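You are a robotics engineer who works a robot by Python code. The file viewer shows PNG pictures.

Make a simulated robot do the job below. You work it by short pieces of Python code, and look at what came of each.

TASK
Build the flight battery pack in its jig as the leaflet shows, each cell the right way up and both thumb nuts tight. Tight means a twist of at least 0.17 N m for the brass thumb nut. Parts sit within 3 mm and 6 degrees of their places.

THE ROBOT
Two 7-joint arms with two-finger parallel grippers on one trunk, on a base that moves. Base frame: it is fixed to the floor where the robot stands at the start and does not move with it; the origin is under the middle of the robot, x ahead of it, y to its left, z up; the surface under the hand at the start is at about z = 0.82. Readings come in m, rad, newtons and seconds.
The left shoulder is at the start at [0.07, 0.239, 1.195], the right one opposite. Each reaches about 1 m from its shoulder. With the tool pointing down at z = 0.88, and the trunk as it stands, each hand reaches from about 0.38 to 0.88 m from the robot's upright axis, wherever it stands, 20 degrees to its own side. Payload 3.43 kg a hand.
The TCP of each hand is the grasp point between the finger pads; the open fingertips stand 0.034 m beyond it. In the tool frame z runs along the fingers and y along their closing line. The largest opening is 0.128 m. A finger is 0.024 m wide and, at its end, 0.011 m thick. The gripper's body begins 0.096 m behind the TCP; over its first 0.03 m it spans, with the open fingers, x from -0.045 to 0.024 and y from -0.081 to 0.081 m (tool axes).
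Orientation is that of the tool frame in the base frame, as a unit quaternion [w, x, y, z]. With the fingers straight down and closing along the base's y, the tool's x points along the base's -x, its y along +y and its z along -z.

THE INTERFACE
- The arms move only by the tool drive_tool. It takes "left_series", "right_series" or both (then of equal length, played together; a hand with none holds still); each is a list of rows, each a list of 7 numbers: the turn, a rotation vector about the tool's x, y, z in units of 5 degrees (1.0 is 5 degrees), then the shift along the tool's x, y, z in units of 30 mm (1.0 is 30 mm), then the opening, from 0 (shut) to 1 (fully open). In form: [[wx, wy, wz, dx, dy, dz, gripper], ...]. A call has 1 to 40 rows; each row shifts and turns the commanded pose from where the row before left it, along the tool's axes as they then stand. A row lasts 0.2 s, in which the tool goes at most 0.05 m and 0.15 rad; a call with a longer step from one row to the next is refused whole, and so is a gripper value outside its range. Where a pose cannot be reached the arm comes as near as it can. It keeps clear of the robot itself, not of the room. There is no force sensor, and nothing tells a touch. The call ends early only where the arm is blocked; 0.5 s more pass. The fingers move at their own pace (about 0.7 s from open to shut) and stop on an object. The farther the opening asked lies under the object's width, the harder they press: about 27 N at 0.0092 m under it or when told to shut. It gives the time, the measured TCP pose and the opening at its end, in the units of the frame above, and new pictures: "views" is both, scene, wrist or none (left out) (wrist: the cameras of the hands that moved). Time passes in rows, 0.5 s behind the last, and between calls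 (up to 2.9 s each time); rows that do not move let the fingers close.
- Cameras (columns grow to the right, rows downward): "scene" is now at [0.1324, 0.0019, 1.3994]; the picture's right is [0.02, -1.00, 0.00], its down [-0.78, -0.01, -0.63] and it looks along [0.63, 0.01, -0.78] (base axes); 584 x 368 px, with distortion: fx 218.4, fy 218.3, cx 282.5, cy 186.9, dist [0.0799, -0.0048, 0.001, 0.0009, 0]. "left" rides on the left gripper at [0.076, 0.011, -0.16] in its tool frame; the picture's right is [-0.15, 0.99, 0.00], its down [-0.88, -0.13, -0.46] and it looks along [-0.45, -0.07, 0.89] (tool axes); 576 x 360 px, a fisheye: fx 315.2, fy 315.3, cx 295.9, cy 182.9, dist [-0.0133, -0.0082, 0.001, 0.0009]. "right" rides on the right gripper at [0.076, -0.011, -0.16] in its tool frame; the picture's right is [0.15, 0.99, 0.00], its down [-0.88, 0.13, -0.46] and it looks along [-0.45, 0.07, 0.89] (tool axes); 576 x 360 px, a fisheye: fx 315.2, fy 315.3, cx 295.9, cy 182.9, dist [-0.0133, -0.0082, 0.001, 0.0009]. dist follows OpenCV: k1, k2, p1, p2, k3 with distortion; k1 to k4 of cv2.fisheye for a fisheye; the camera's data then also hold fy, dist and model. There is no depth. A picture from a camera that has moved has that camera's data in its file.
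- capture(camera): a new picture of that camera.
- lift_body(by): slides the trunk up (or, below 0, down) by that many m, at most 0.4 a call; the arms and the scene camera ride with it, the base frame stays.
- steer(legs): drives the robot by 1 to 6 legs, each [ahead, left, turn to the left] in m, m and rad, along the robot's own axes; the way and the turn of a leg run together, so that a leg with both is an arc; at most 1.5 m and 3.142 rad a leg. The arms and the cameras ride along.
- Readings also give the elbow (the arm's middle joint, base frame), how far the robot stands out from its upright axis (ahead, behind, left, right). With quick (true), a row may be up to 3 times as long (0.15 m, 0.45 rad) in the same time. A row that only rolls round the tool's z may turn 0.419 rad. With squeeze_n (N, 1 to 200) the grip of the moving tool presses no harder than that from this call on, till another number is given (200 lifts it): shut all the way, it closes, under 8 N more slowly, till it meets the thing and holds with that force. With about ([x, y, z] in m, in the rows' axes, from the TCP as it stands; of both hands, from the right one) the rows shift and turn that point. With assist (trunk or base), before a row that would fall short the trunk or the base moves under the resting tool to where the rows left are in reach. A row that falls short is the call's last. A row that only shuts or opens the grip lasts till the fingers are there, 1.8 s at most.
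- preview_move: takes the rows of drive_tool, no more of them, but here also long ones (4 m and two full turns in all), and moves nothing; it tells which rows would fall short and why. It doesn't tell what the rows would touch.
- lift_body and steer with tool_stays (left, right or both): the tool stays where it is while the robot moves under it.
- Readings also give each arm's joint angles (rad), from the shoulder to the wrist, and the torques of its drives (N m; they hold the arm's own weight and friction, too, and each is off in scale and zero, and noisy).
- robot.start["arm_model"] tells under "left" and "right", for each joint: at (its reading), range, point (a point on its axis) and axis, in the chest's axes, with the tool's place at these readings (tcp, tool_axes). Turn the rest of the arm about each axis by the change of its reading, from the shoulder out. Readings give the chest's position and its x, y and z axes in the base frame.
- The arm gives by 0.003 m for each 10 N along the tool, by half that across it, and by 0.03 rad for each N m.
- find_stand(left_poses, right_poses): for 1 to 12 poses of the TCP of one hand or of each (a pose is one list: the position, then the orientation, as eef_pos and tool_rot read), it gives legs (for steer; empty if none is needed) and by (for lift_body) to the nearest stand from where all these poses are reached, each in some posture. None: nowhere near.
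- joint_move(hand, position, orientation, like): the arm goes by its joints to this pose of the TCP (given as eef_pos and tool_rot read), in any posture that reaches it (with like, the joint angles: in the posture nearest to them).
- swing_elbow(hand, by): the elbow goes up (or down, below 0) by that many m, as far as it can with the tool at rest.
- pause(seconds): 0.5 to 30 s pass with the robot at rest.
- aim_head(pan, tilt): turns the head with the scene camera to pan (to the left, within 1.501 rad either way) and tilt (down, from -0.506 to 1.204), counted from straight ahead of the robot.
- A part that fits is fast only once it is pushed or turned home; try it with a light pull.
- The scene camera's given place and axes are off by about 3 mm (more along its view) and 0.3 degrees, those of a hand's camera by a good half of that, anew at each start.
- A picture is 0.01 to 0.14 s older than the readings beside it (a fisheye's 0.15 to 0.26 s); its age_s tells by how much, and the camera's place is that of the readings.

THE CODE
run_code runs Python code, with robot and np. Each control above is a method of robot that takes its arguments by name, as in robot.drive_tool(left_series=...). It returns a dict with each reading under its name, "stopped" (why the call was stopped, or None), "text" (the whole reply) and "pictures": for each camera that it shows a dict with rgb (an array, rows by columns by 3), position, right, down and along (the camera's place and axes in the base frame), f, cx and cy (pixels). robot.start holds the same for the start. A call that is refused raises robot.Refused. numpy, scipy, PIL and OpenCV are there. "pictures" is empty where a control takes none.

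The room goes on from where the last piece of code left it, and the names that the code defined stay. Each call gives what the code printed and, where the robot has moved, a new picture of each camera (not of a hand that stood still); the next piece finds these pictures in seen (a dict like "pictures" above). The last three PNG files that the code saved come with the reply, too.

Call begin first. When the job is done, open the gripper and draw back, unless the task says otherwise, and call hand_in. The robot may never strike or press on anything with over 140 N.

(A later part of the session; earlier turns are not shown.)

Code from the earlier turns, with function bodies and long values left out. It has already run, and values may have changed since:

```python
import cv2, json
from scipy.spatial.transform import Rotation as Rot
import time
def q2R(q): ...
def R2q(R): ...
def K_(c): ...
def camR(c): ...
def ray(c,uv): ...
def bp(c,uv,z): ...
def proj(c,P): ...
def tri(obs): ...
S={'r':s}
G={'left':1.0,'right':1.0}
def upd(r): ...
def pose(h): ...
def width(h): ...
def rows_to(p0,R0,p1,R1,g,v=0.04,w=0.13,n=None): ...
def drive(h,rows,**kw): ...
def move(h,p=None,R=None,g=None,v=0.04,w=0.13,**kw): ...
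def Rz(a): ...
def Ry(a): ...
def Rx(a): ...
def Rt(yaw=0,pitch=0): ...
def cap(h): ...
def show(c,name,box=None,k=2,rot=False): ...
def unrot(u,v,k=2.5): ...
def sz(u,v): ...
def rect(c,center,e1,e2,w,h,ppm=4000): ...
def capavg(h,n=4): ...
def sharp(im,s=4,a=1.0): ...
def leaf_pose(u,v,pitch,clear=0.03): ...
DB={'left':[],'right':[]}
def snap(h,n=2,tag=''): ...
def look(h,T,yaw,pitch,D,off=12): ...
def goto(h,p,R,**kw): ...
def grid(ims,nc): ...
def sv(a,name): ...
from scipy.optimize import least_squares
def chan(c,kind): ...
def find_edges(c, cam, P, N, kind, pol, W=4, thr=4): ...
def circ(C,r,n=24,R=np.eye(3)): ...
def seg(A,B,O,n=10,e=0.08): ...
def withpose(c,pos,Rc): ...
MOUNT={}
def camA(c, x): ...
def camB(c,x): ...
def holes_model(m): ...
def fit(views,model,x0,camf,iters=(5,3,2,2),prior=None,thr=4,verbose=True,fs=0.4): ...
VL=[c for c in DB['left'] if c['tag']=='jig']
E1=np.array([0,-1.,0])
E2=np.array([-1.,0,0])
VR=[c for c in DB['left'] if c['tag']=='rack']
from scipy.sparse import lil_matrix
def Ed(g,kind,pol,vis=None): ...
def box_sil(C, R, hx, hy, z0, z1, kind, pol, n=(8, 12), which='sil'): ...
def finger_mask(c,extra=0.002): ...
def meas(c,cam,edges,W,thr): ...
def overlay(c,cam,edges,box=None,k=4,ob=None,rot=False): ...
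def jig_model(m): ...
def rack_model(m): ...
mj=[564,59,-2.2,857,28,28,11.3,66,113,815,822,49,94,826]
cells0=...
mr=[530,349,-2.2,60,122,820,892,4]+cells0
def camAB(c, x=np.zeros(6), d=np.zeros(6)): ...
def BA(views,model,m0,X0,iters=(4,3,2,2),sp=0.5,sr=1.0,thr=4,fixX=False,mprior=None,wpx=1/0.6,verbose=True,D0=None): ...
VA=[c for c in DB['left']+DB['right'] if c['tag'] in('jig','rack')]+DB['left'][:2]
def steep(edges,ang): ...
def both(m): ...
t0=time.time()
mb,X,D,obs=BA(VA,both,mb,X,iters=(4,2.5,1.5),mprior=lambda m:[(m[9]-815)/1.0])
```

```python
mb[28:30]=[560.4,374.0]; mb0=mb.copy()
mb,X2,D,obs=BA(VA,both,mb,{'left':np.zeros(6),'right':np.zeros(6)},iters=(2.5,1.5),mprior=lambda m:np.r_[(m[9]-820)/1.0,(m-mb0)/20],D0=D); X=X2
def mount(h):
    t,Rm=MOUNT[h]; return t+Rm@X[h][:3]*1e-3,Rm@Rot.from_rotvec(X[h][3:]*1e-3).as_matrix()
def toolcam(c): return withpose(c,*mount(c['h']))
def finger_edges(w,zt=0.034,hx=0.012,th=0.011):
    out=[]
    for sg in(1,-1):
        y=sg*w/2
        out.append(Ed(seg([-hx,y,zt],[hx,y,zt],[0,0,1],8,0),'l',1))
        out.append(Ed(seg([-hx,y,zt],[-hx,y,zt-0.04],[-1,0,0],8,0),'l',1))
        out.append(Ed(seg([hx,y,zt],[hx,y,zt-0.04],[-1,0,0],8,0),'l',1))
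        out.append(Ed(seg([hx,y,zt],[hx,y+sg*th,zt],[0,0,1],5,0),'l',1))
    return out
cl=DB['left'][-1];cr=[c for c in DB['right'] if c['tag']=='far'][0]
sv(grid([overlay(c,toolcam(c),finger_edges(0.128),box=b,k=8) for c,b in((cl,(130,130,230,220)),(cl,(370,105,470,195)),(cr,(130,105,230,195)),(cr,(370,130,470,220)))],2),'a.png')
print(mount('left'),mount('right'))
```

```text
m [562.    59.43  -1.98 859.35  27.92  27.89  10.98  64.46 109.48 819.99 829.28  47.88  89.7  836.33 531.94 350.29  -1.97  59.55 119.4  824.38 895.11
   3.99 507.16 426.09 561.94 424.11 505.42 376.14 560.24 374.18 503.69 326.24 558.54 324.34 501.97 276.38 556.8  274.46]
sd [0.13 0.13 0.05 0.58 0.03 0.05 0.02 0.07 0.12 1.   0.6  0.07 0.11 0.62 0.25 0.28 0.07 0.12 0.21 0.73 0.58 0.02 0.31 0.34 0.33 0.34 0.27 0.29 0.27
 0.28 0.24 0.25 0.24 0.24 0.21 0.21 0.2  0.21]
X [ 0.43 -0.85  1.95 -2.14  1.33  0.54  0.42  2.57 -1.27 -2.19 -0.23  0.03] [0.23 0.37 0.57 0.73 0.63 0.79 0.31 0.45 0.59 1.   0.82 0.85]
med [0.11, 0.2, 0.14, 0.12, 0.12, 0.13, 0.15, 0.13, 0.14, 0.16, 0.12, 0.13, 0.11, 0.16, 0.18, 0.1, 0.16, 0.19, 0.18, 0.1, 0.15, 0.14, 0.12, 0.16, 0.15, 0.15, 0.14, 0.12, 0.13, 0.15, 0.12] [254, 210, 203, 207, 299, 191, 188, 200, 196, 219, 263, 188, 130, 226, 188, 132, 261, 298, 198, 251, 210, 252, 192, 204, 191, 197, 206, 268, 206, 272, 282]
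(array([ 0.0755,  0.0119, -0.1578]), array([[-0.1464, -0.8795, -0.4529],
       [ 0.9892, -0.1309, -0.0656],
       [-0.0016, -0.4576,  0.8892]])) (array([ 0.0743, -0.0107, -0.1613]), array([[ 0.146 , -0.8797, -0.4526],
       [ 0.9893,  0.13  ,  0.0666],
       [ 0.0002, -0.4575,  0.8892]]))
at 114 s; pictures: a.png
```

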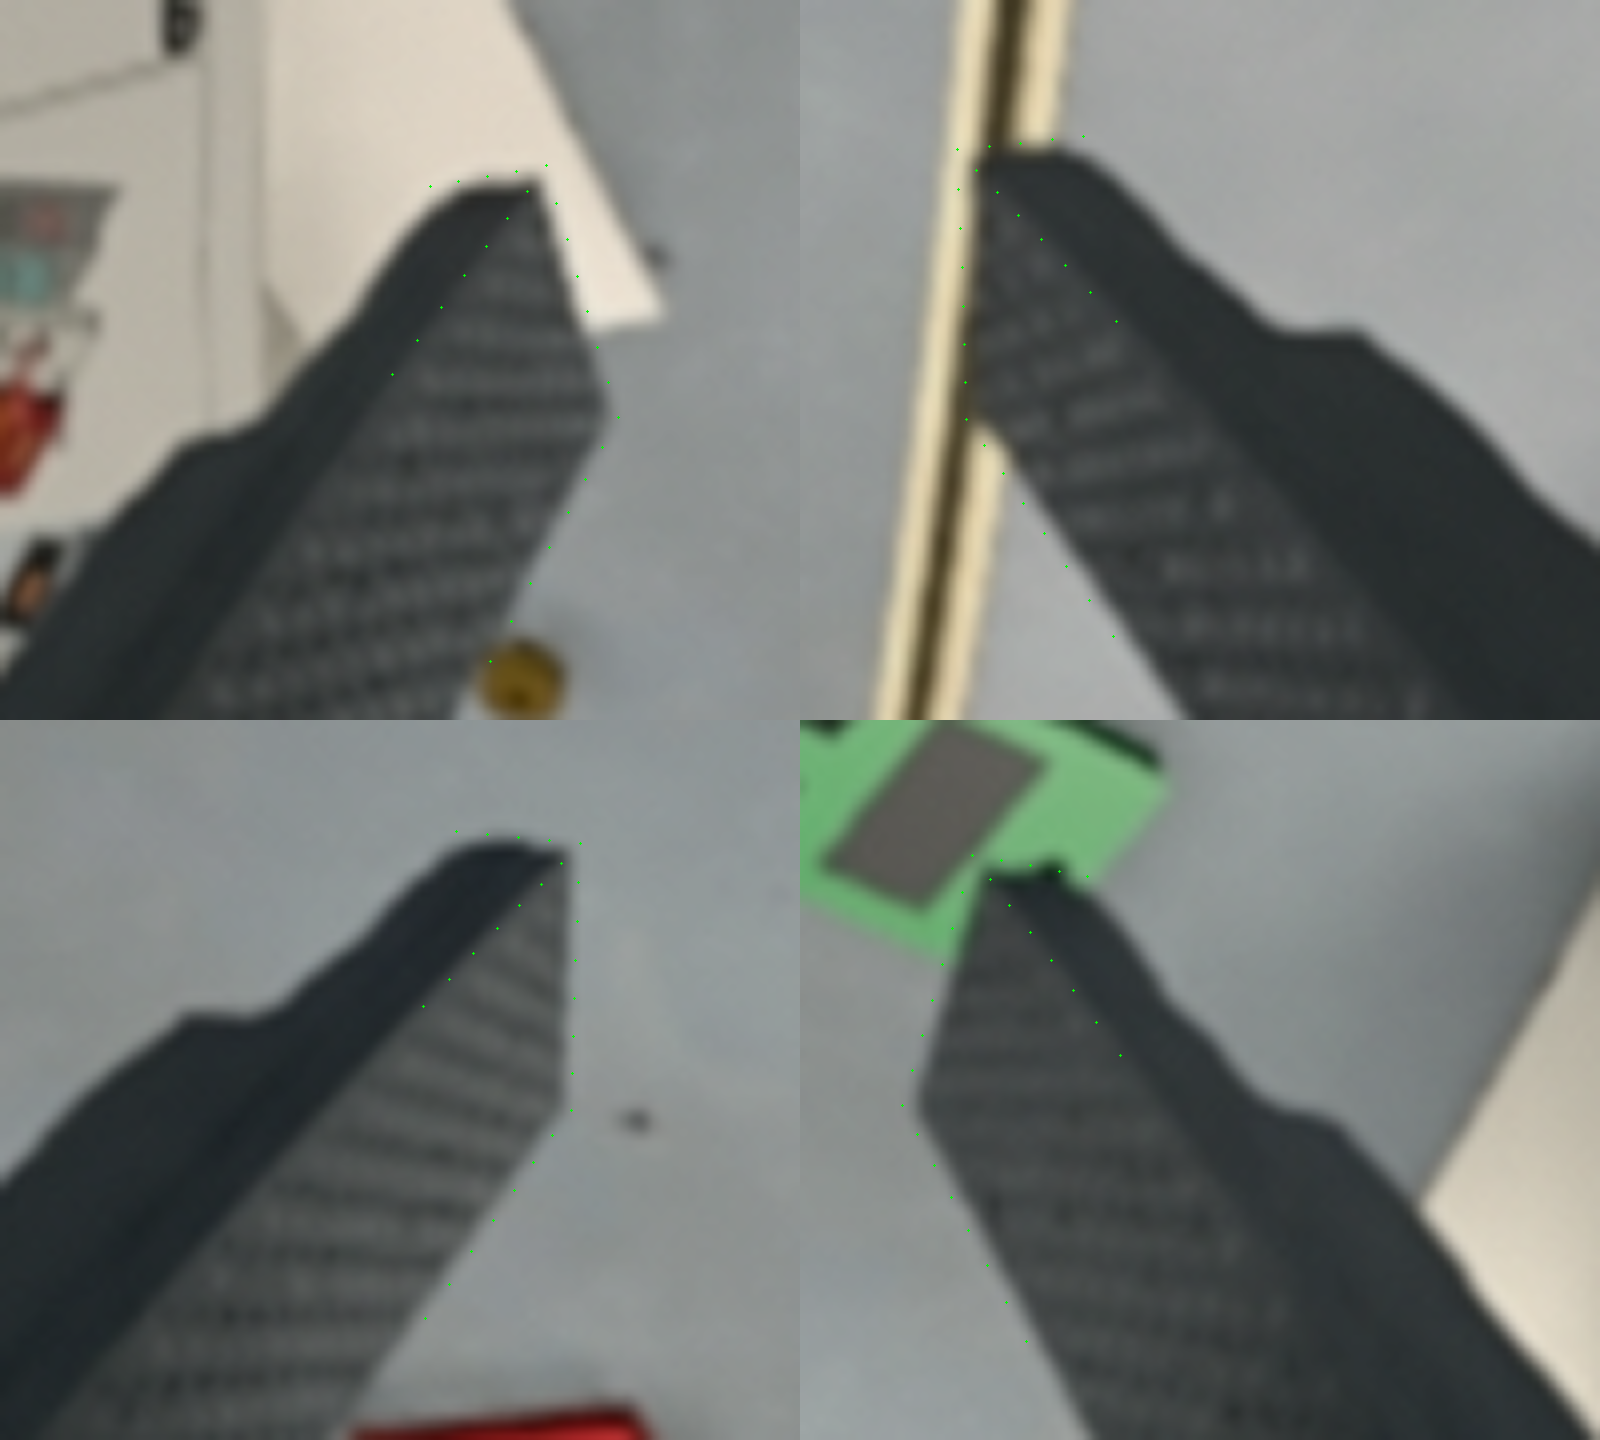

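```python
for c,d in zip(VA,D): c['d']=d
def CAM(c): return camAB(c,X[c['h']],c.get('d',np.zeros(6)))
def ccam(c):
    d=dict(CAM(c)); d['rgb']=c['rgb']; return d
JC=np.array([mb[0],mb[1],0])*1e-3; JY=mb[2]; JR=Rz(JY)
def jp(a,b,z): return JC+JR@np.array([a,b,0])*1e-3+[0,0,z*1e-3]   # a ahead, b left (mm), z abs (mm)
# rectify onto the vertical plane through both rods
VJ=[c for c in VA if c['tag']=='jig']
sel=sorted(VJ,key=lambda c:-abs((CAM(c)['position']-JC)@JR[:,0]))[:4]
ims=[]
for c in sel:
    im=rect(ccam(c),jp(0,0,895),-JR[:,1],np.array([0,0,-1.]),0.2,0.14,4000)
    for z in range(830,965,10):
        y=int((965-z)*4); cv2.line(im,(390,y),(410,y),(0,255,0),1); cv2.putText(im,str(z),(412,y+4),0,0.4,(0,255,0),1)
        for x0 in(120,680): cv2.line(im,(x0-25,y),(x0-18,y),(0,255,0),1)
    ims.append(im); print(c['h'],CAM(c)['position'])
sv(grid(ims,2),'a.png')
```

```text
left [0.3755 0.0732 1.1264]
right [0.3917 0.0402 1.1376]
left [0.6733 0.0371 1.1553]
right [0.4652 0.135  1.1618]
at 114 s; pictures: a.png
```

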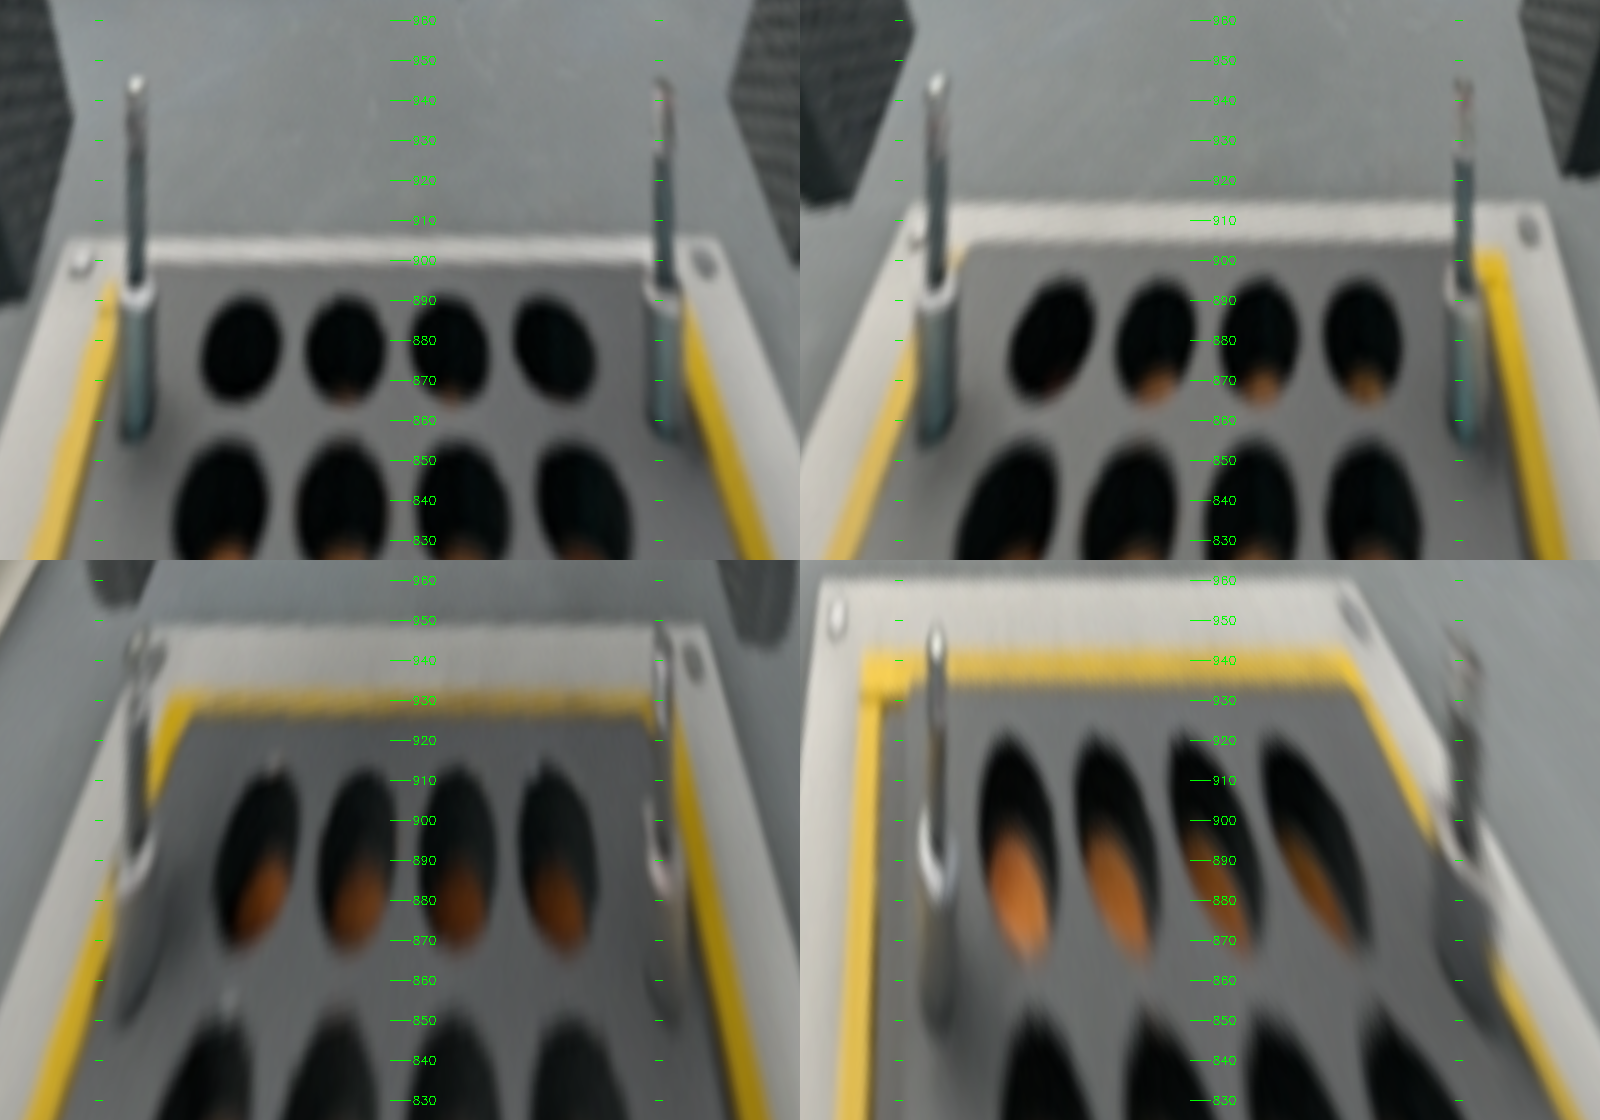

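```python
import pickle
def snap(h,n=2,tag='',wait=0.5):
    if wait: upd(robot.pause(seconds=wait))
    c=capavg(h,n); c['p'],c['R']=pose(h); c['h']=h; c['tag']=tag; c['w']=width(h); c['q']=np.array(S['r'][h+'_joint angles'])
    finger_mask(c); DB[h].append(c); return c
def tcp_of(c):
    cam=CAM(c); t,Rm=mount(c['h']); R=camR(cam)@Rm.T; return cam['position']-R@t,R
def robust(r,s=0.35): return np.sign(r)*np.sqrt(np.log1p((r/s)**2))*s/0.6
def locate(c,edges,iters=(2.5,1.5),sp=0.5,sr=1.0,thr=4,verbose=False):
    d=np.zeros(6)
    for W in iters:
        e,nn,ok=meas(c,camAB(c,X[c['h']],d),edges,W,thr); P=np.concatenate([k['P'] for k in edges])[ok]
        if ok.sum()<5: print('locate: few edges'); break
        f=lambda d:np.r_[robust(((proj(camAB(c,X[c['h']],d),P)-e[ok])*nn[ok]).sum(1)),d/np.array([sp]*3+[sr]*3)]
        d=least_squares(f,d,method='lm').x
    c['d']=d; c['ob']=(e,nn,ok)
    if verbose: print(' locate',np.round(d,2),ok.sum(),'med',np.round(np.median(np.abs(f(d)[:-6]))*0.6,2))
    return tcp_of(c)
CMD={}
def cmove(h,p=None,R=None,g=None,v=0.04,w=0.13,n=None,hold=0,**kw):
    p0,R0=CMD[h]
    p=p0 if p is None else np.array(p,float); R=R0 if R is None else R
    if g is not None: G[h]=g
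    rows=rows_to(p0,R0,p,R,G[h],v,w,n)+[[0.]*6+[float(G[h])]]*hold
    r=drive(h,rows,**kw); CMD[h]=(p.copy(),R.copy()); return r
def dev(h,pr=None):
    p,R=pose(h) if pr is None else pr
    return np.round((p-CMD[h][0])*1e3,2),np.round(np.degrees(Rot.from_matrix(R@CMD[h][1].T).as_rotvec()),2)
move('left',[0.535,0.35,0.98],Rt(0,0))
ED=both(mb)
c=snap('left'); CMD['left']=locate(c,ED,verbose=True); p00=CMD['left'][0].copy()
for dd in [(0,0,0),(1,0,0),(2,0,0),(2,1,0),(2,1,-1),(0,0,0),(0,0,40),(0,0,0),(30,0,0),(0,0,0),(0,-40,0),(0,0,0),(0,0,0)]:
    cmove('left',p00+np.array(dd)*1e-3); c=snap('left',n=1); pr=locate(c,ED)
    print(dd,'cam',*dev('left',pr),'read',*dev('left'))
```

```text
left at [0.5364 0.3485 0.9806] err mm [ 1.4 -1.5  0.6] deg [0.23 0.11 0.  ] w 0.1281
 locate [ 0.15  0.16 -0.33  0.37  0.    0.34] 191 med 0.14
(0, 0, 0) cam [-0.02  0.07  0.07] [-0. -0. -0.] read [ 0.1   0.39 -0.36] [ 0.01  0.02 -0.03]
(1, 0, 0) cam [ 0.25  0.36 -0.14] [-0.06  0.04  0.01] read [ 0.2   1.19 -0.76] [ 0.01  0.02 -0.03]
(2, 0, 0) cam [-0.81  0.33 -0.15] [-0.06  0.05  0.  ] read [-0.9   1.19 -0.76] [ 0.01  0.02 -0.03]
(2, 1, 0) cam [-0.83 -0.63 -0.11] [-0.06  0.05  0.  ] read [-0.9   0.29 -0.76] [ 0.01  0.02 -0.03]
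(2, 1, -1) cam [-0.87 -0.51  0.1 ] [-0.05  0.01 -0.01] read [-1.1  -0.21  0.04] [ 0.01  0.02 -0.03]
(0, 0, 0) cam [-0.57 -0.25  0.1 ] [-0.03  0.04  0.  ] read [-0.1   0.59 -0.66] [ 0.01  0.02 -0.03]
(0, 0, 40) cam [-0.4   0.38 -0.69] [-0.02  0.    0.02] read [-0.1   0.89 -0.66] [ 0.01  0.02 -0.03]
(0, 0, 0) cam [-0.7   0.37 -1.68] [-0.05  0.04 -0.01] read [-0.5   1.49 -2.46] [ 0.01  0.02 -0.03]
(30, 0, 0) cam [-0.71  0.48  0.09] [-0.04  0.02  0.02] read [-0.2   0.29 -0.26] [ 0.01  0.02 -0.03]
(0, 0, 0) cam [ 0.15  0.72 -0.33] [-0.04  0.01 -0.  ] read [-0.5   0.69 -0.26] [ 0.01  0.02 -0.03]
(0, -40, 0) cam [-0.44  0.42 -1.13] [-0.06  0.05  0.01] read [-0.1   1.29 -0.86] [ 0.01  0.02 -0.03]
(0, 0, 0) cam [-0.72 -0.22 -0.8 ] [-0.02 -0.01  0.03] read [-2.2  -1.21 -0.46] [-0.11  0.02  0.08]
(0, 0, 0) cam [-0.75 -0.18 -0.71] [-0.01 -0.01  0.04] read [-2.   -1.51 -0.46] [-0.11  0.02  0.08]
at 131 s; pictures: scene, left
```

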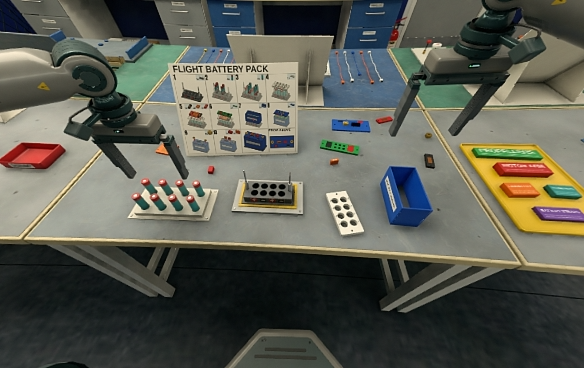

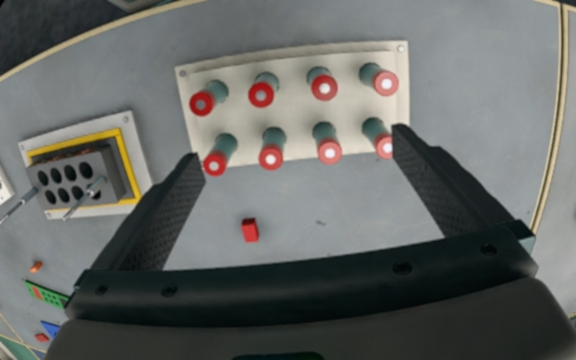

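```python
CELLS={k:np.array([mb[22+2*k],mb[23+2*k],mb[20]])*1e-3 for k in range(8)}
present=set(range(8))
def rack_edges():
    e=rack_model(mb[14:]); n0=len(e)-8
    return steep(e[:n0]+[e[n0+k] for k in sorted(present)],50)
HOLE={(i,j):jp((j-.5)*28,(1.5-i)*28,mb[3]) for i in range(4) for j in range(2)}
filled={}
def jig_edges():
    e=jig_model(mb[:14])
    return steep([e[2*i+j] for i in range(4) for j in range(2) if (i,j) not in filled]+e[8:],50)
def servo(h,p,R,edges,tol=0.35,it=4,gain=1.0,axes=(1,1,1),verbose=True,maxc=4):
    p=np.array(p,float)
    for i in range(it+1):
        c=snap(h,n=1); pe,Re=locate(c,edges() if callable(edges) else edges)
        e=(p-pe)*axes; er=Rot.from_matrix(R@Re.T).as_rotvec()
        if verbose: print('  servo',h,'err mm',np.round(e*1e3,2),'deg',np.round(np.degrees(er),2),'n',c['ob'][2].sum(),'d',np.round(c['d'][:3],1))
        if (np.abs(e[:2]).max()<tol*1e-3 and abs(e[2])<2*tol*1e-3 and np.degrees(np.abs(er)).max()<0.3) or i==it: break
        if np.abs(e).max()>maxc*1e-3: print('  servo: too large'); break
        cmove(h,CMD[h][0]+gain*e,Rot.from_rotvec(er*gain).as_matrix()@CMD[h][1])
    return c,pe,Re
k=6
R=Rt(JY,0); ph=CELLS[k]+[0,0,0.034+0.006]
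cmove('left',ph+[0,0,0.02],R,g=36/128); cmove('left',ph,hold=2)
c,pe,Re=servo('left',ph,R,lambda:rack_edges()+jig_edges())
print(width('left'))
sv(overlay(c,CAM(c),rack_edges(),box=(100,0,500,260),k=3,ob=c['ob']),'a.png')
```

```text
servo left err mm [ 0.78  0.99 -0.67] deg [ 0.18 -0.16  0.02] n 188 d [-0.4  0.4  0.1]
  servo left err mm [-0.21 -0.4   0.07] deg [ 0.19 -0.16  0.01] n 185 d [ 0.1  0.1 -0.4]
  servo left err mm [ 0.15  0.01 -0.32] deg [-0.19  0.27  0.04] n 186 d [-0.3 -0.  -0.5]
0.0362
at 135 s; pictures: scene, left, a.png
```

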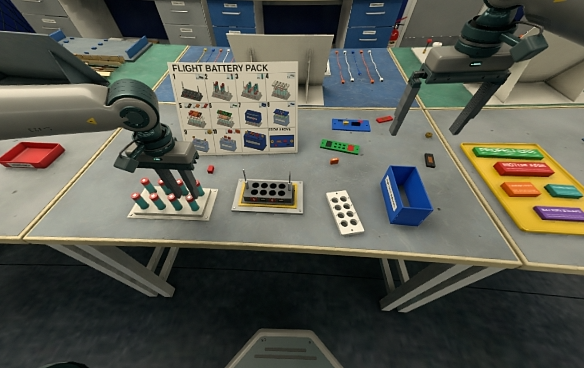

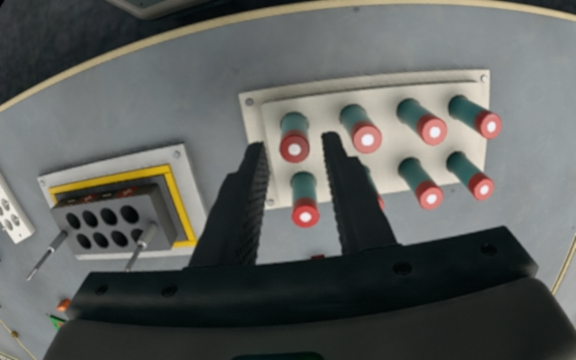

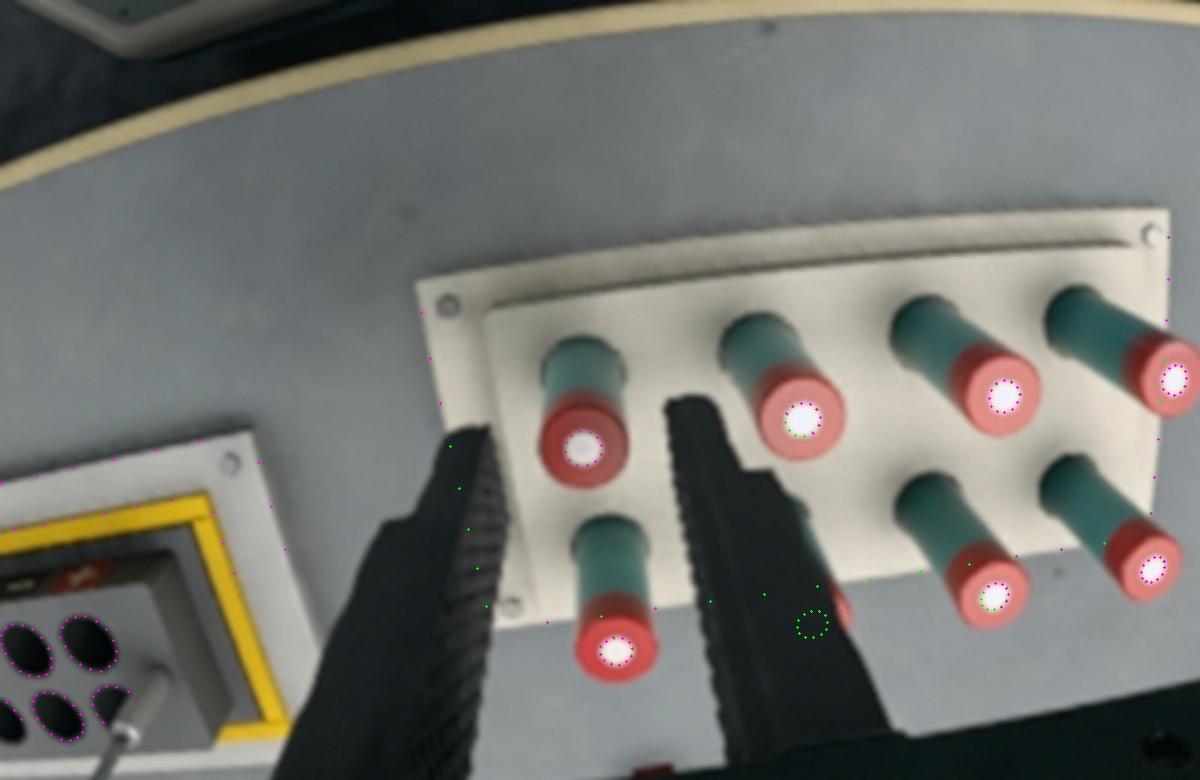

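```python
def grip(h,g,hold=0,**kw):
    G[h]=g; r=drive(h,[[0.]*6+[float(g)]]*(1+hold),**kw); return width(h)
def rel(h,d,**kw): return cmove(h,CMD[h][0]+np.array(d)*1e-3,**kw)
rel('left',(0,0,-22),v=0.01)
c=snap('left',n=1); pe,Re=locate(c,rack_edges()+jig_edges()); print('cell in tool',(CELLS[k]-pe)@Re*1e3)
print(grip('left',0,hold=2))
c=snap('left',n=1); pe,Re=locate(c,rack_edges()+jig_edges()); print('cell in tool',(CELLS[k]-pe)@Re*1e3, width('left'))
present.discard(k)
rel('left',(0,0,25),v=0.008); rel('left',(0,0,75),v=0.03)
cmove('left',[0.52,0.2,1.03])
c=snap('left'); print(width('left'))
show(c,'a.png',(220,70,370,220),8)
```

```text
cell in tool [ 0.0938 -0.5852 17.1032]
0.0197
cell in tool [ 0.0584 -0.4338 17.2768] 0.0197
0.0196
at 143 s; pictures: scene, left, a.png
```

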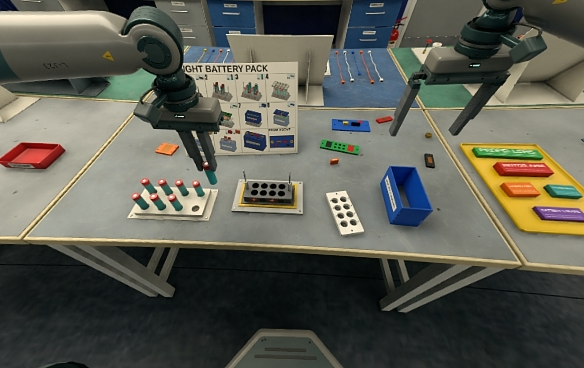

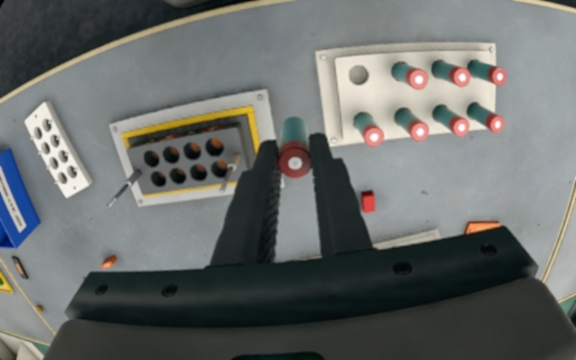

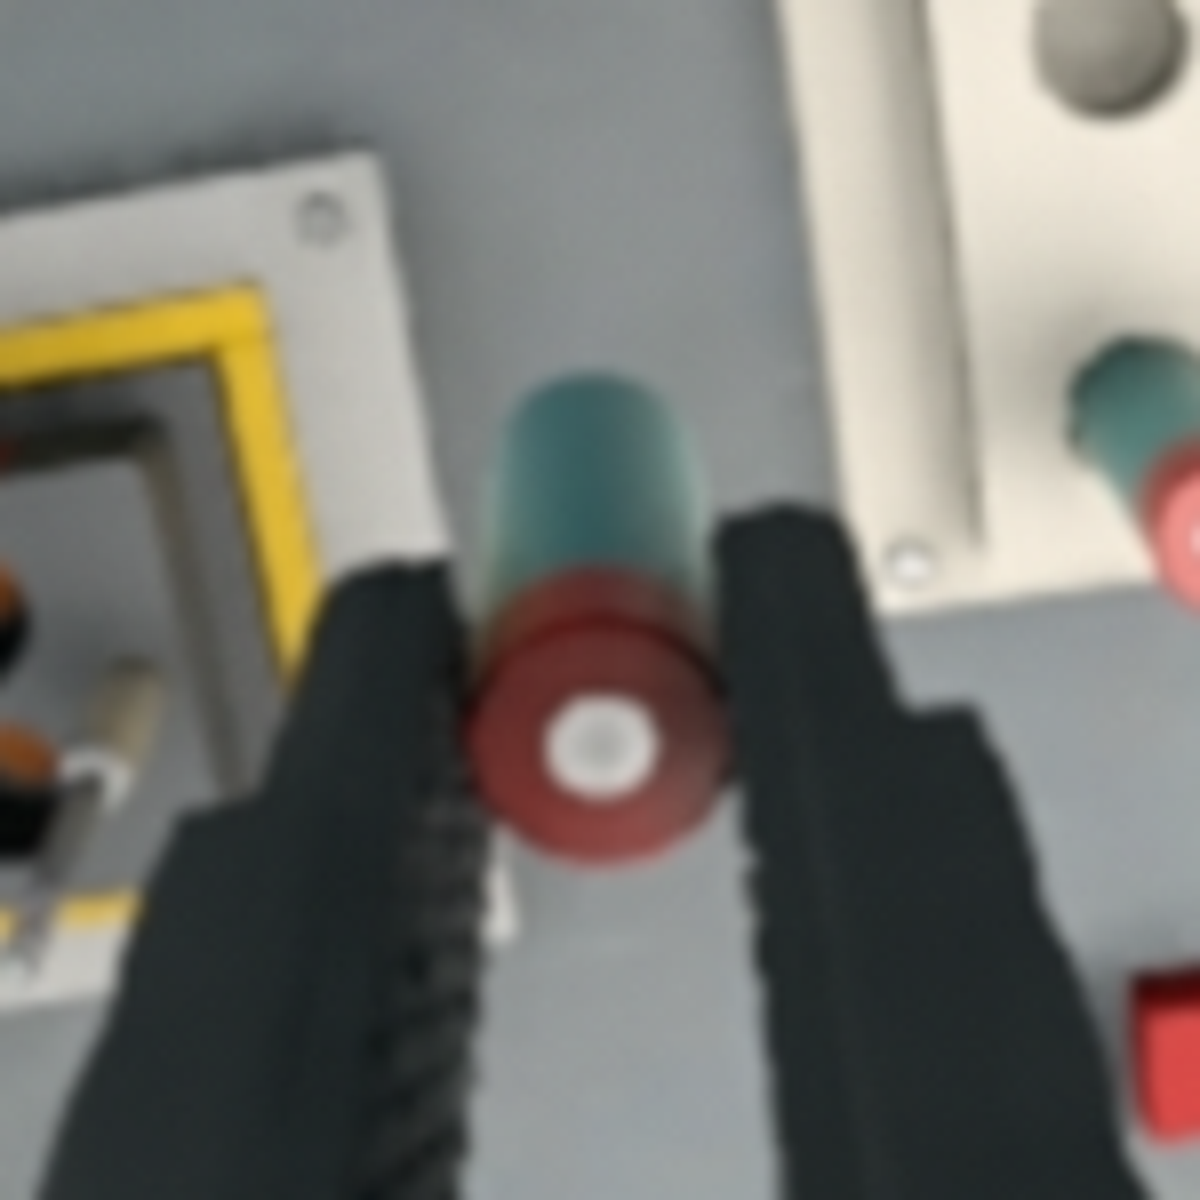

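```python
def arc(C,r,a0,a1,n,R=np.eye(3)):
    a=np.radians(np.linspace(a0,a1,n)); O=np.c_[np.cos(a),np.sin(a),0*a]@R.T; T=np.c_[-np.sin(a),np.cos(a),0*a]@R.T
    return np.array(C)+r*O,T,O
def cyl_sides(A,B,r,cp,n=6,t0=0,t1=1):
    A=np.array(A,float);B=np.array(B,float);ax=(B-A)/np.linalg.norm(B-A); v=cp-A; v-=ax*(v@ax); D=np.linalg.norm(v); v/=D; s_=np.cross(ax,v); out=[]
    for sg in(1,-1):
        O=v*r/D+sg*s_*np.sqrt(1-(r/D)**2)
        out.append(seg(A+t0*(B-A)+r*O,A+t1*(B-A)+r*O,O,n,0))
    return out
def fit1(c,cam,model,x0,iters=(3,2,1.5),prior=None,thr=2.5,usemask=False,verbose=True):
    x=np.array(x0,float); cc=c if usemask else {k:v for k,v in c.items() if k!='mask'}
    for W in iters:
        e,nn,ok=meas(cc,cam,model(x),W,thr)
        def f(x):
            P=np.concatenate([k['P'] for k in model(x)])[ok]
            return np.r_[robust(((proj(cam,P)-e[ok])*nn[ok]).sum(1)),prior(x) if prior else [],(x-x0)/50]
        x=least_squares(f,x,method='lm').x
    if verbose: print(' fit',np.round(x,2),'n',ok.sum(),'/',len(ok),'med',np.round(np.median(np.abs(f(x)[:ok.sum()]))*0.6,2))
    return x,(e,nn,ok)
def cell_up_model(x,zn,cp):
    A=np.array([x[0],x[1],zn])*1e-3;B=np.array([x[2],x[3],zn+70])*1e-3;r=x[4]*1e-3
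    out=[Ed(circ(A,x[5]*1e-3,16),'red',1),Ed(circ(A,r,24),'red',-1),Ed(arc(B,r,-55,55,12),'teal',-1)]
    return out
tc=toolcam(c)
x,ob=fit1(c,tc,lambda x:cell_up_model(x,17.3,tc['position']),[0,0,0,0,10.5,4])
sv(overlay(c,tc,cell_up_model(x,17.3,tc['position']),k=12,ob=ob),'a.png')
```

```text
fit [-0.09  0.1  -0.   -0.99  9.99  4.17] n 47 / 52 med 0.14
at 143 s; pictures: a.png
```

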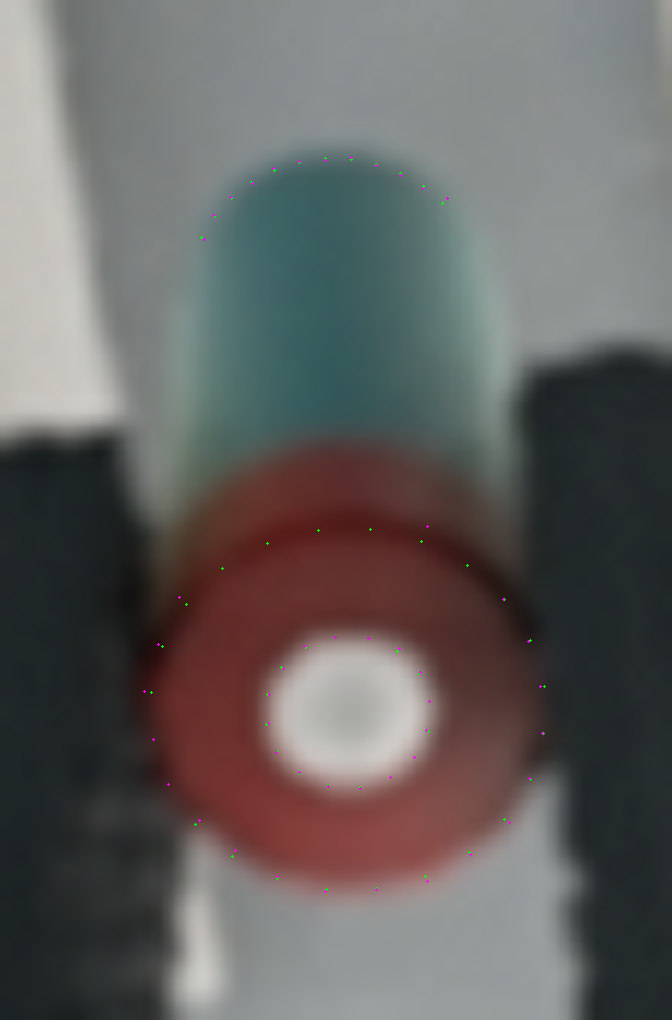

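```python
def tcp_for(target,R,off): return np.array(target)-R@(np.array(off)*1e-3)
off=np.array([0,-0.4,87.3]); hole=(2,1); R=Rt(JY,0)
rel('left',(0,0,30))
ph=tcp_for(HOLE[hole]+[0,0,0.004],R,off)
cmove('left',[ph[0],ph[1],1.06],R); cmove('left',ph+[0,0,0.01],v=0.03); cmove('left',ph,v=0.01)
def held_mask(c,pts):
    cv2.fillConvexPoly(c['mask'],cv2.convexHull(proj(toolcam(c),np.array(pts)*1e-3).round().astype(np.int32)),0)
HELD={'left':None,'right':None}
_snap0=snap
def snap(h,**kw):
    c=_snap0(h,**kw)
    if HELD[h] is not None: held_mask(c,HELD[h])
    return c
def cellpts(zn): return [[12.5*np.cos(a),12.5*np.sin(a),z] for a in np.arange(0,6.28,0.4) for z in(zn,zn+70)]
HELD['left']=cellpts(17.3)
c,pe,Re=servo('left',ph,R,jig_edges)
sv(overlay(c,CAM(c),jig_edges(),k=4,ob=c['ob']),'a.png')
```

```text
servo left err mm [ 0.79 -0.78 -1.31] deg [-0.01 -0.15 -0.01] n 141 d [ 0.   0.1 -0.3]
  servo left err mm [ 0.56  0.09 -0.2 ] deg [-0.   -0.17 -0.02] n 141 d [ 0.2 -0.1 -0.2]
  servo left err mm [-0.49  0.08  1.25] deg [-0.02 -0.17 -0.02] n 144 d [-0.4  0.4  0.2]
  servo left err mm [-0.21  0.07 -0.78] deg [-0.1   0.29  0.03] n 145 d [ 0.5 -0.1  0.3]
  servo left err mm [0.39 0.   0.27] deg [-0.1   0.28  0.02] n 142 d [0.5 0.3 0.1]
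at 152 s; pictures: scene, left, a.png
```

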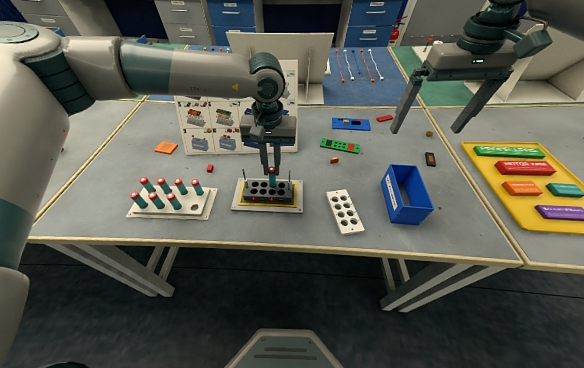

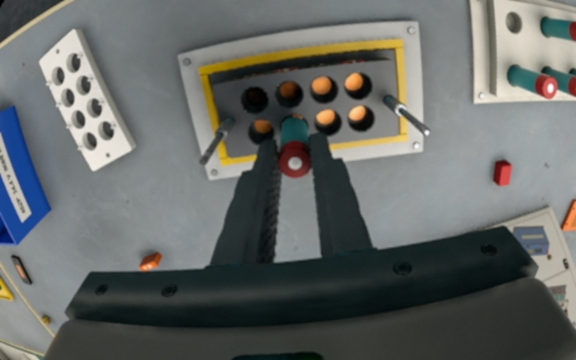

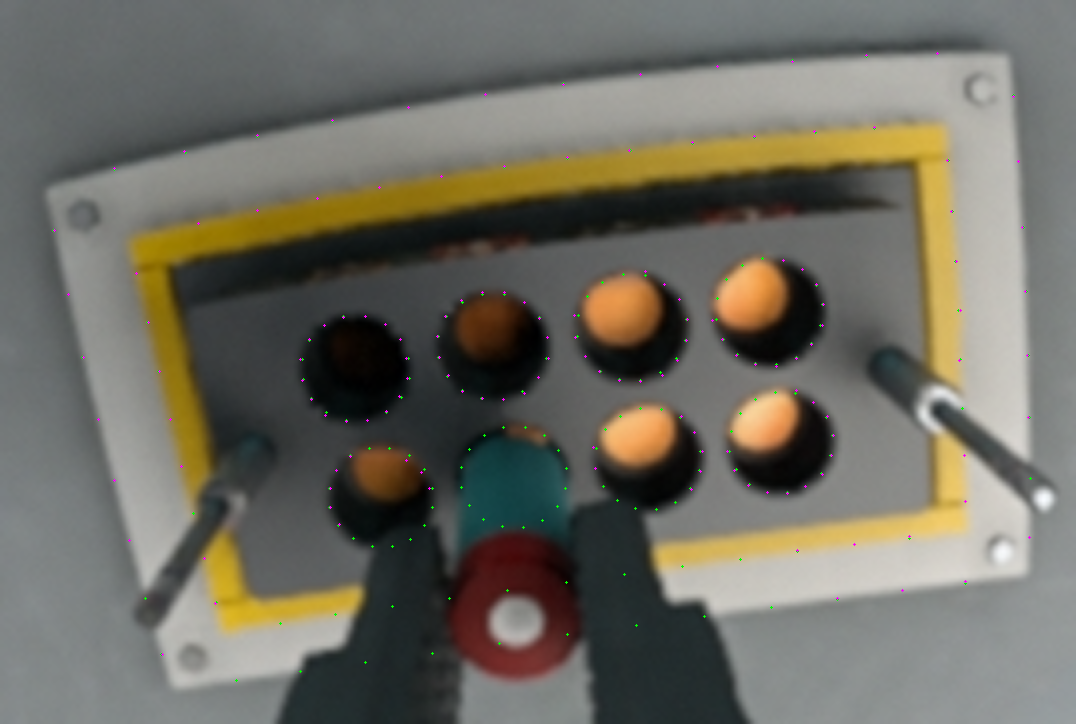

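```python
def descend(h,steps,edges,off=None,lim=1.6,verbose=True):
    c=snap(h,n=1,wait=0); pe,Re=locate(c,edges()); b0=pe-CMD[h][0]
    for s_ in steps:
        r=rel(h,(0,0,-s_),v=0.004)
        c=snap(h,n=1,wait=0 ); pe,Re=locate(c,edges()); lag=(pe-CMD[h][0]-b0)*1e3
        if verbose: print('  down',s_,'lag',np.round(lag,2),'pt',np.round((pe+Re@(off*1e-3))*1e3,1) if off is not None else np.round(pe*1e3,1),'w',width(h))
        if lag[2]>lim or r['stopped']: return False,c,pe,Re
    return True,c,pe,Re
print(HOLE[hole])
ok,c,pe,Re=descend('left',[4,3,4,5,5,4,2,2,2,2],jig_edges,off)
x,ob=fit1(c,tc,lambda x:cell_up_model(x,17.3,tc['position'])[:2],[0,0,0,0,10.5,4])
```

```text
[0.5755 0.045  0.8594]
  down 4 lag [0.26 0.01 0.98] pt [575.8  45.1 860.1] w 0.0196
  down 3 lag [0.29 0.18 1.4 ] pt [575.9  45.2 857.5] w 0.0196
  down 4 lag [ 0.17  0.22 -0.51] pt [575.8  45.3 851.6] w 0.0196
  down 5 lag [0.33 0.56 0.7 ] pt [575.4  45.6 847.8] w 0.0196
  down 5 lag [0.42 0.18 1.02] pt [575.4  45.2 843.1] w 0.0196
  down 4 lag [0.51 0.36 0.91] pt [575.4  45.4 839. ] w 0.0196
  down 2 lag [0.85 0.34 0.46] pt [575.7  45.2 836.5] w 0.0196
  down 2 lag [0.79 0.26 1.55] pt [575.7  45.3 835.6] w 0.0196
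  down 2 lag [0.73 0.23 3.47] pt [575.7  45.3 835.6] w 0.0196
 fit [-0.08  0.1   0.    0.    9.73  4.19] n 37 / 40 med 0.11
at 159 s; pictures: scene, left
```

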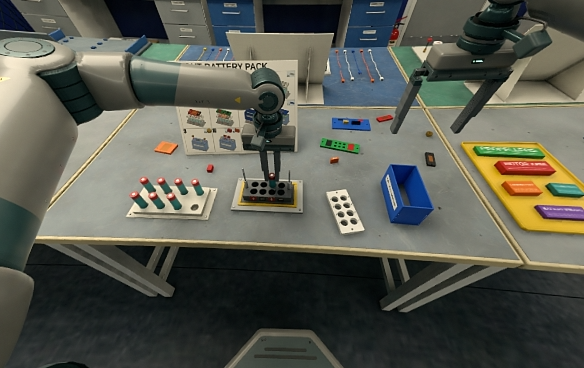

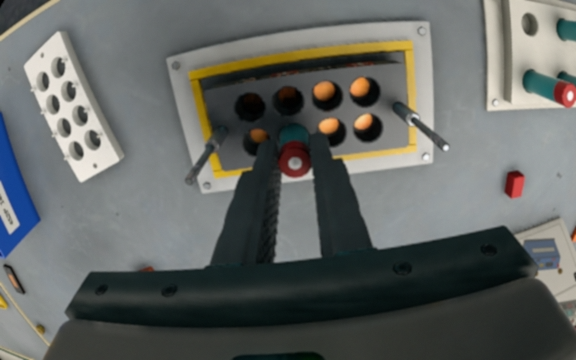

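```python
rel('left',(0,0,2)); grip('left',30/128,hold=1); HELD['left']=None; filled[hole]='+'
rel('left',(0,0,25),v=0.012); cmove('left',[CMD['left'][0][0],CMD['left'][0][1],1.0])
def pick_cell(k,depth=16):
    R=Rt(JY,0); ph=CELLS[k]+[0,0,0.040]
    p0=CMD['left'][0]
    cmove('left',[ph[0],ph[1],max(p0[2],0.99)],R,g=36/128); cmove('left',ph+[0,0,0.01],v=0.03); cmove('left',ph,v=0.01)
    ed=lambda:rack_edges()+jig_edges()
    c,pe,Re=servo('left',ph,R,ed,tol=0.6,it=2,verbose=False); print(' hover err',np.round((pe-ph)*1e3,2))
    assert np.abs(pe-ph).max()<0.0025
    rel('left',(0,0,-(depth+(pe[2]-CELLS[k][2]-0.034)*1e3)),v=0.01)
    w=grip('left',0,hold=2); present.discard(k)
    c=snap('left',n=1,wait=0); pe,Re=locate(c,ed()); t=(CELLS[k]-pe)@Re*1e3; print(' cell in tool',np.round(t,2),'w',w)
    assert 0.018<w<0.022
    rel('left',(0,0,25),v=0.008); cmove('left',np.r_[CMD['left'][0][:2],1.06],v=0.035)
    HELD['left']=cellpts(t[2])
    return t[2]
def measure_up(zn):
    cmove('left',[0.53,0.2,1.06]); c=snap('left'); tc=toolcam(c)
    x,ob=fit1(c,tc,lambda x:cell_up_model(x,zn,tc['position']),[0,0,0,0,10.3,4.1])
    return np.array([x[2],(x[1]+x[3])/2,zn+70])
def insert(h,hole,off,yaw,zstop,steps_after=()):
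    R=Rt(JY+yaw,0); ph=tcp_for(HOLE[hole]+[0,0,0.004],R,off)
    cmove(h,[ph[0],ph[1],max(CMD[h][0][2],1.055)],R); cmove(h,ph+[0,0,0.01],v=0.03); cmove(h,ph,v=0.01)
    c,pe,Re=servo(h,ph,R,jig_edges,tol=0.4,it=4,gain=0.8,axes=(1,1,0.5),verbose=False)
    b=(pe+Re@(off*1e-3)-HOLE[hole])*1e3; print(' over hole',np.round(b,2))
    assert np.abs(b[:2]).max()<1.0
    tot=b[2]+mb[3]-zstop; steps=[b[2]+1.5,4]; rest=tot-sum(steps); nn=int(np.ceil(rest/7)); steps+=[rest/nn]*nn
    ok,c,pe,Re=descend(h,[round(s_,1) for s_ in steps],jig_edges,off,lim=2.3)
    return ok,(pe+Re@(off*1e-3))[2]*1e3
def release(h,hole,sign,up=0):
    if up: rel(h,(0,0,up))
    grip(h,29/128,hold=1); HELD[h]=None; filled[hole]=sign
    rel(h,(0,0,25),v=0.012); cmove(h,np.r_[CMD[h][0][:2],1.0])
zn=pick_cell(7); off=measure_up(zn); print(off)
ok,z=insert('left',(2,0),off,0,835.0); print(ok,z)
```

```text
hover err [-0.24 -0.36 -0.02]
 cell in tool [ 0.18  0.65 18.11] w 0.0199
 fit [-0.03 -0.05  0.43  0.88  9.87  4.2 ] n 46 / 52 med 0.09
[ 0.4321  0.4118 88.108 ]
 over hole [0.16 0.23 3.48]
  down 5.0 lag [0.35 0.18 0.18] pt [547.9  46.3 858. ] w 0.0199
  down 4 lag [-0.13 -0.08  1.49] pt [547.6  46.1 855.4] w 0.0199
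  down 6.3 lag [-0.02 -0.1   2.38] pt [547.7  46.1 849.9] w 0.0199
False 849.9492464853422
at 185 s; pictures: scene, left
```

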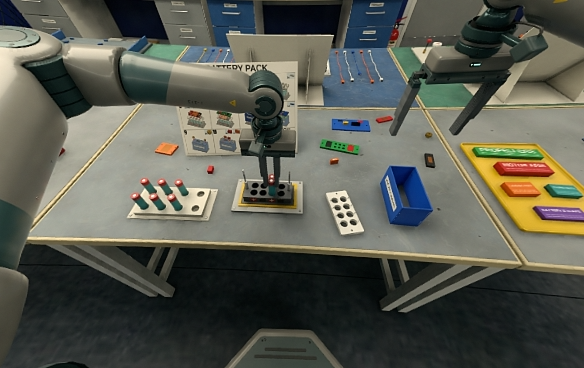

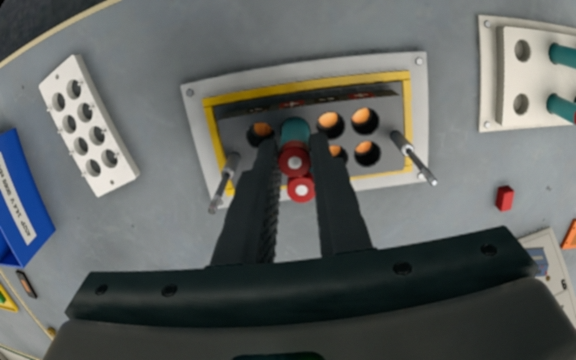

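```python
print(dev('left',tcp_of(DB['left'][-1])))
ok,c,pe,Re=descend('left',[3,4,4,2.5,1.5],jig_edges,off,lim=2.0)
print(dev('left',(pe,Re)))
```

```text
(array([-1.42,  0.97,  3.15]), array([ 0.  ,  0.05, -0.02]))
  down 3 lag [ 0.2  -0.23 -0.95] pt [547.9  45.9 846. ] w 0.0199
  down 4 lag [ 0.08 -0.6  -1.16] pt [547.8  45.4 841.7] w 0.0199
  down 4 lag [-0.01 -0.35 -1.47] pt [547.7  45.6 837.4] w 0.0199
  down 2.5 lag [-0.07 -0.39 -0.18] pt [547.6  45.6 836.2] w 0.0199
  down 1.5 lag [-0.17 -0.33  0.91] pt [547.5  45.6 835.8] w 0.0199
(array([-1.58,  0.61,  4.02]), array([-0.05,  0.07,  0.01]))
at 188 s; pictures: scene, left
```

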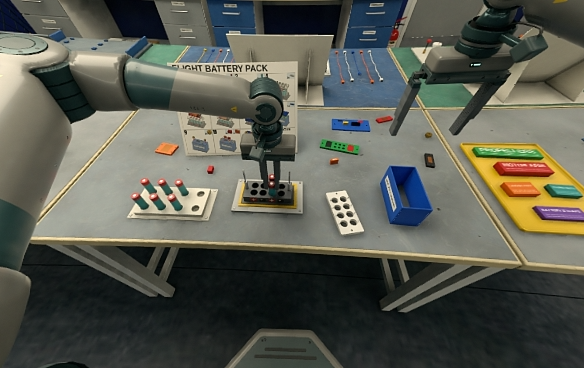

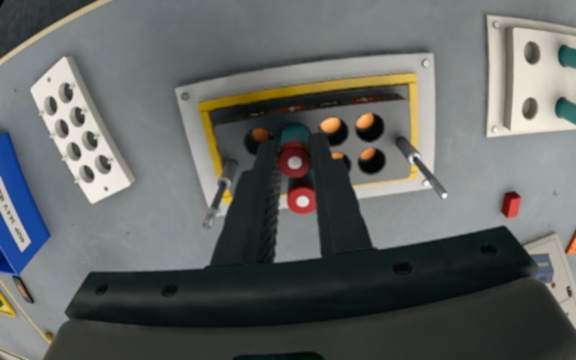

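```python
release('left',(2,0),'+',up=1)
def resync(h,edges=None):
    c=snap(h,n=1); CMD[h]=locate(c,edges() if edges else [] ) if edges else tcp_of(c); return c
resync('left',jig_edges)
def insert(h,hole,off,yaw,zstop):
    R=Rt(JY+yaw,0); ph=tcp_for(HOLE[hole]+[0,0,0.004],R,off)
    cmove(h,[ph[0],ph[1],max(CMD[h][0][2],1.055)],R); cmove(h,ph+[0,0,0.01],v=0.03); cmove(h,ph,v=0.01)
    c,pe,Re=servo(h,ph,R,jig_edges,tol=0.4,it=4,gain=0.8,axes=(1,1,0.5),verbose=False)
    b=(pe+Re@(off*1e-3)-HOLE[hole])*1e3; print(' over hole',np.round(b,2))
    assert np.abs(b[:2]).max()<1.0
    CMD[h]=(pe,Re)
    tot=b[2]+mb[3]-zstop; steps=[b[2]+2.5,4]; rest=tot-sum(steps); nn=int(np.ceil(rest/7)); steps+=[rest/nn]*nn
    ok,c,pe,Re=descend(h,[round(s_,1) for s_ in steps if s_>0],jig_edges,off,lim=2.9)
    return ok,(pe+Re@(off*1e-3))[2]*1e3
for k,hole,yaw in((4,(0,1),-18),(5,(0,0),18)):
    zn=pick_cell(k); off=measure_up(zn); print(off)
    ok,z=insert('left',hole,off,yaw,834.8); print(ok,z)
    if z>837.5: break
    release('left',hole,'+')
```

```text
hover err [ 0.13  0.08 -0.91]
 cell in tool [ 0.46 -0.35 18.69] w 0.0199
 fit [ 0.32  0.09  0.37 -0.21  9.99  4.2 ] n 47 / 52 med 0.13
[ 0.3739 -0.0585 88.6935]
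 over hole [ 0.16 -0.01  2.82]
  down 5.3 lag [ 0.28 -0.71  2.48] pt [578.  100.2 859.4] w 0.0199
  down 4 lag [-0.15 -0.87  2.08] pt [577.5 100.2 855. ] w 0.0199
  down 6.0 lag [-0.51 -0.44  2.  ] pt [577.1 100.6 848.9] w 0.0199
  down 6.0 lag [-0.37 -0.6   2.46] pt [577.2 100.3 843.4] w 0.0199
  down 6.0 lag [-0.09 -0.31  3.23] pt [577.6 100.6 838.1] w 0.0199
False 838.1405251852417
at 213 s; pictures: scene, left
```

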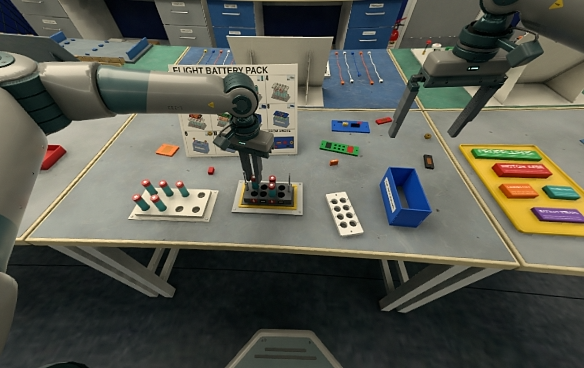

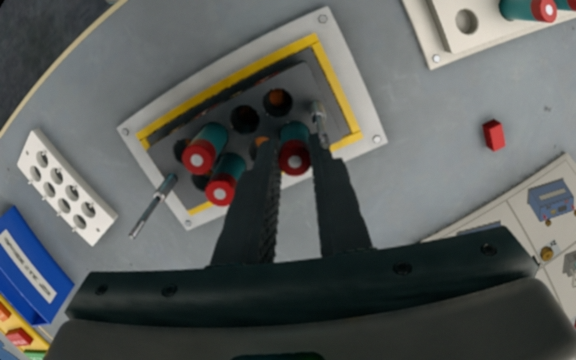

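```python
def descend(h,steps,edges,off=None,lim=1.6,verbose=True,wait=0.5):
    c=snap(h,n=1,wait=wait); pe,Re=locate(c,edges()); b0=pe-CMD[h][0]
    if verbose: print('  start pt',np.round((pe+Re@((off if off is not None else np.zeros(3))*1e-3))*1e3,1))
    for s_ in steps:
        r=rel(h,(0,0,-s_),v=0.004)
        c=snap(h,n=1,wait=wait); pe,Re=locate(c,edges()); lag=(pe-CMD[h][0]-b0)*1e3
        if verbose: print('  down',s_,'lag',np.round(lag,2),'pt',np.round((pe+Re@(off*1e-3))*1e3,1) if off is not None else np.round(pe*1e3,1),'w',width(h),'chest',S['r']['chest position'][2])
        if lag[2]>lim or r['stopped']: return False,c,pe,Re
    return True,c,pe,Re
ok,c,pe,Re=descend('left',[2,1.5],jig_edges,off,lim=2.0)
```

```text
start pt [577.5 100.7 836.8]
  down 2 lag [0.03 0.05 1.24] pt [577.5 100.7 836.1] w 0.0199 chest 1.1978
  down 1.5 lag [0.   0.07 2.67] pt [577.5 100.7 836. ] w 0.0199 chest 1.1985
at 215 s; pictures: scene
```

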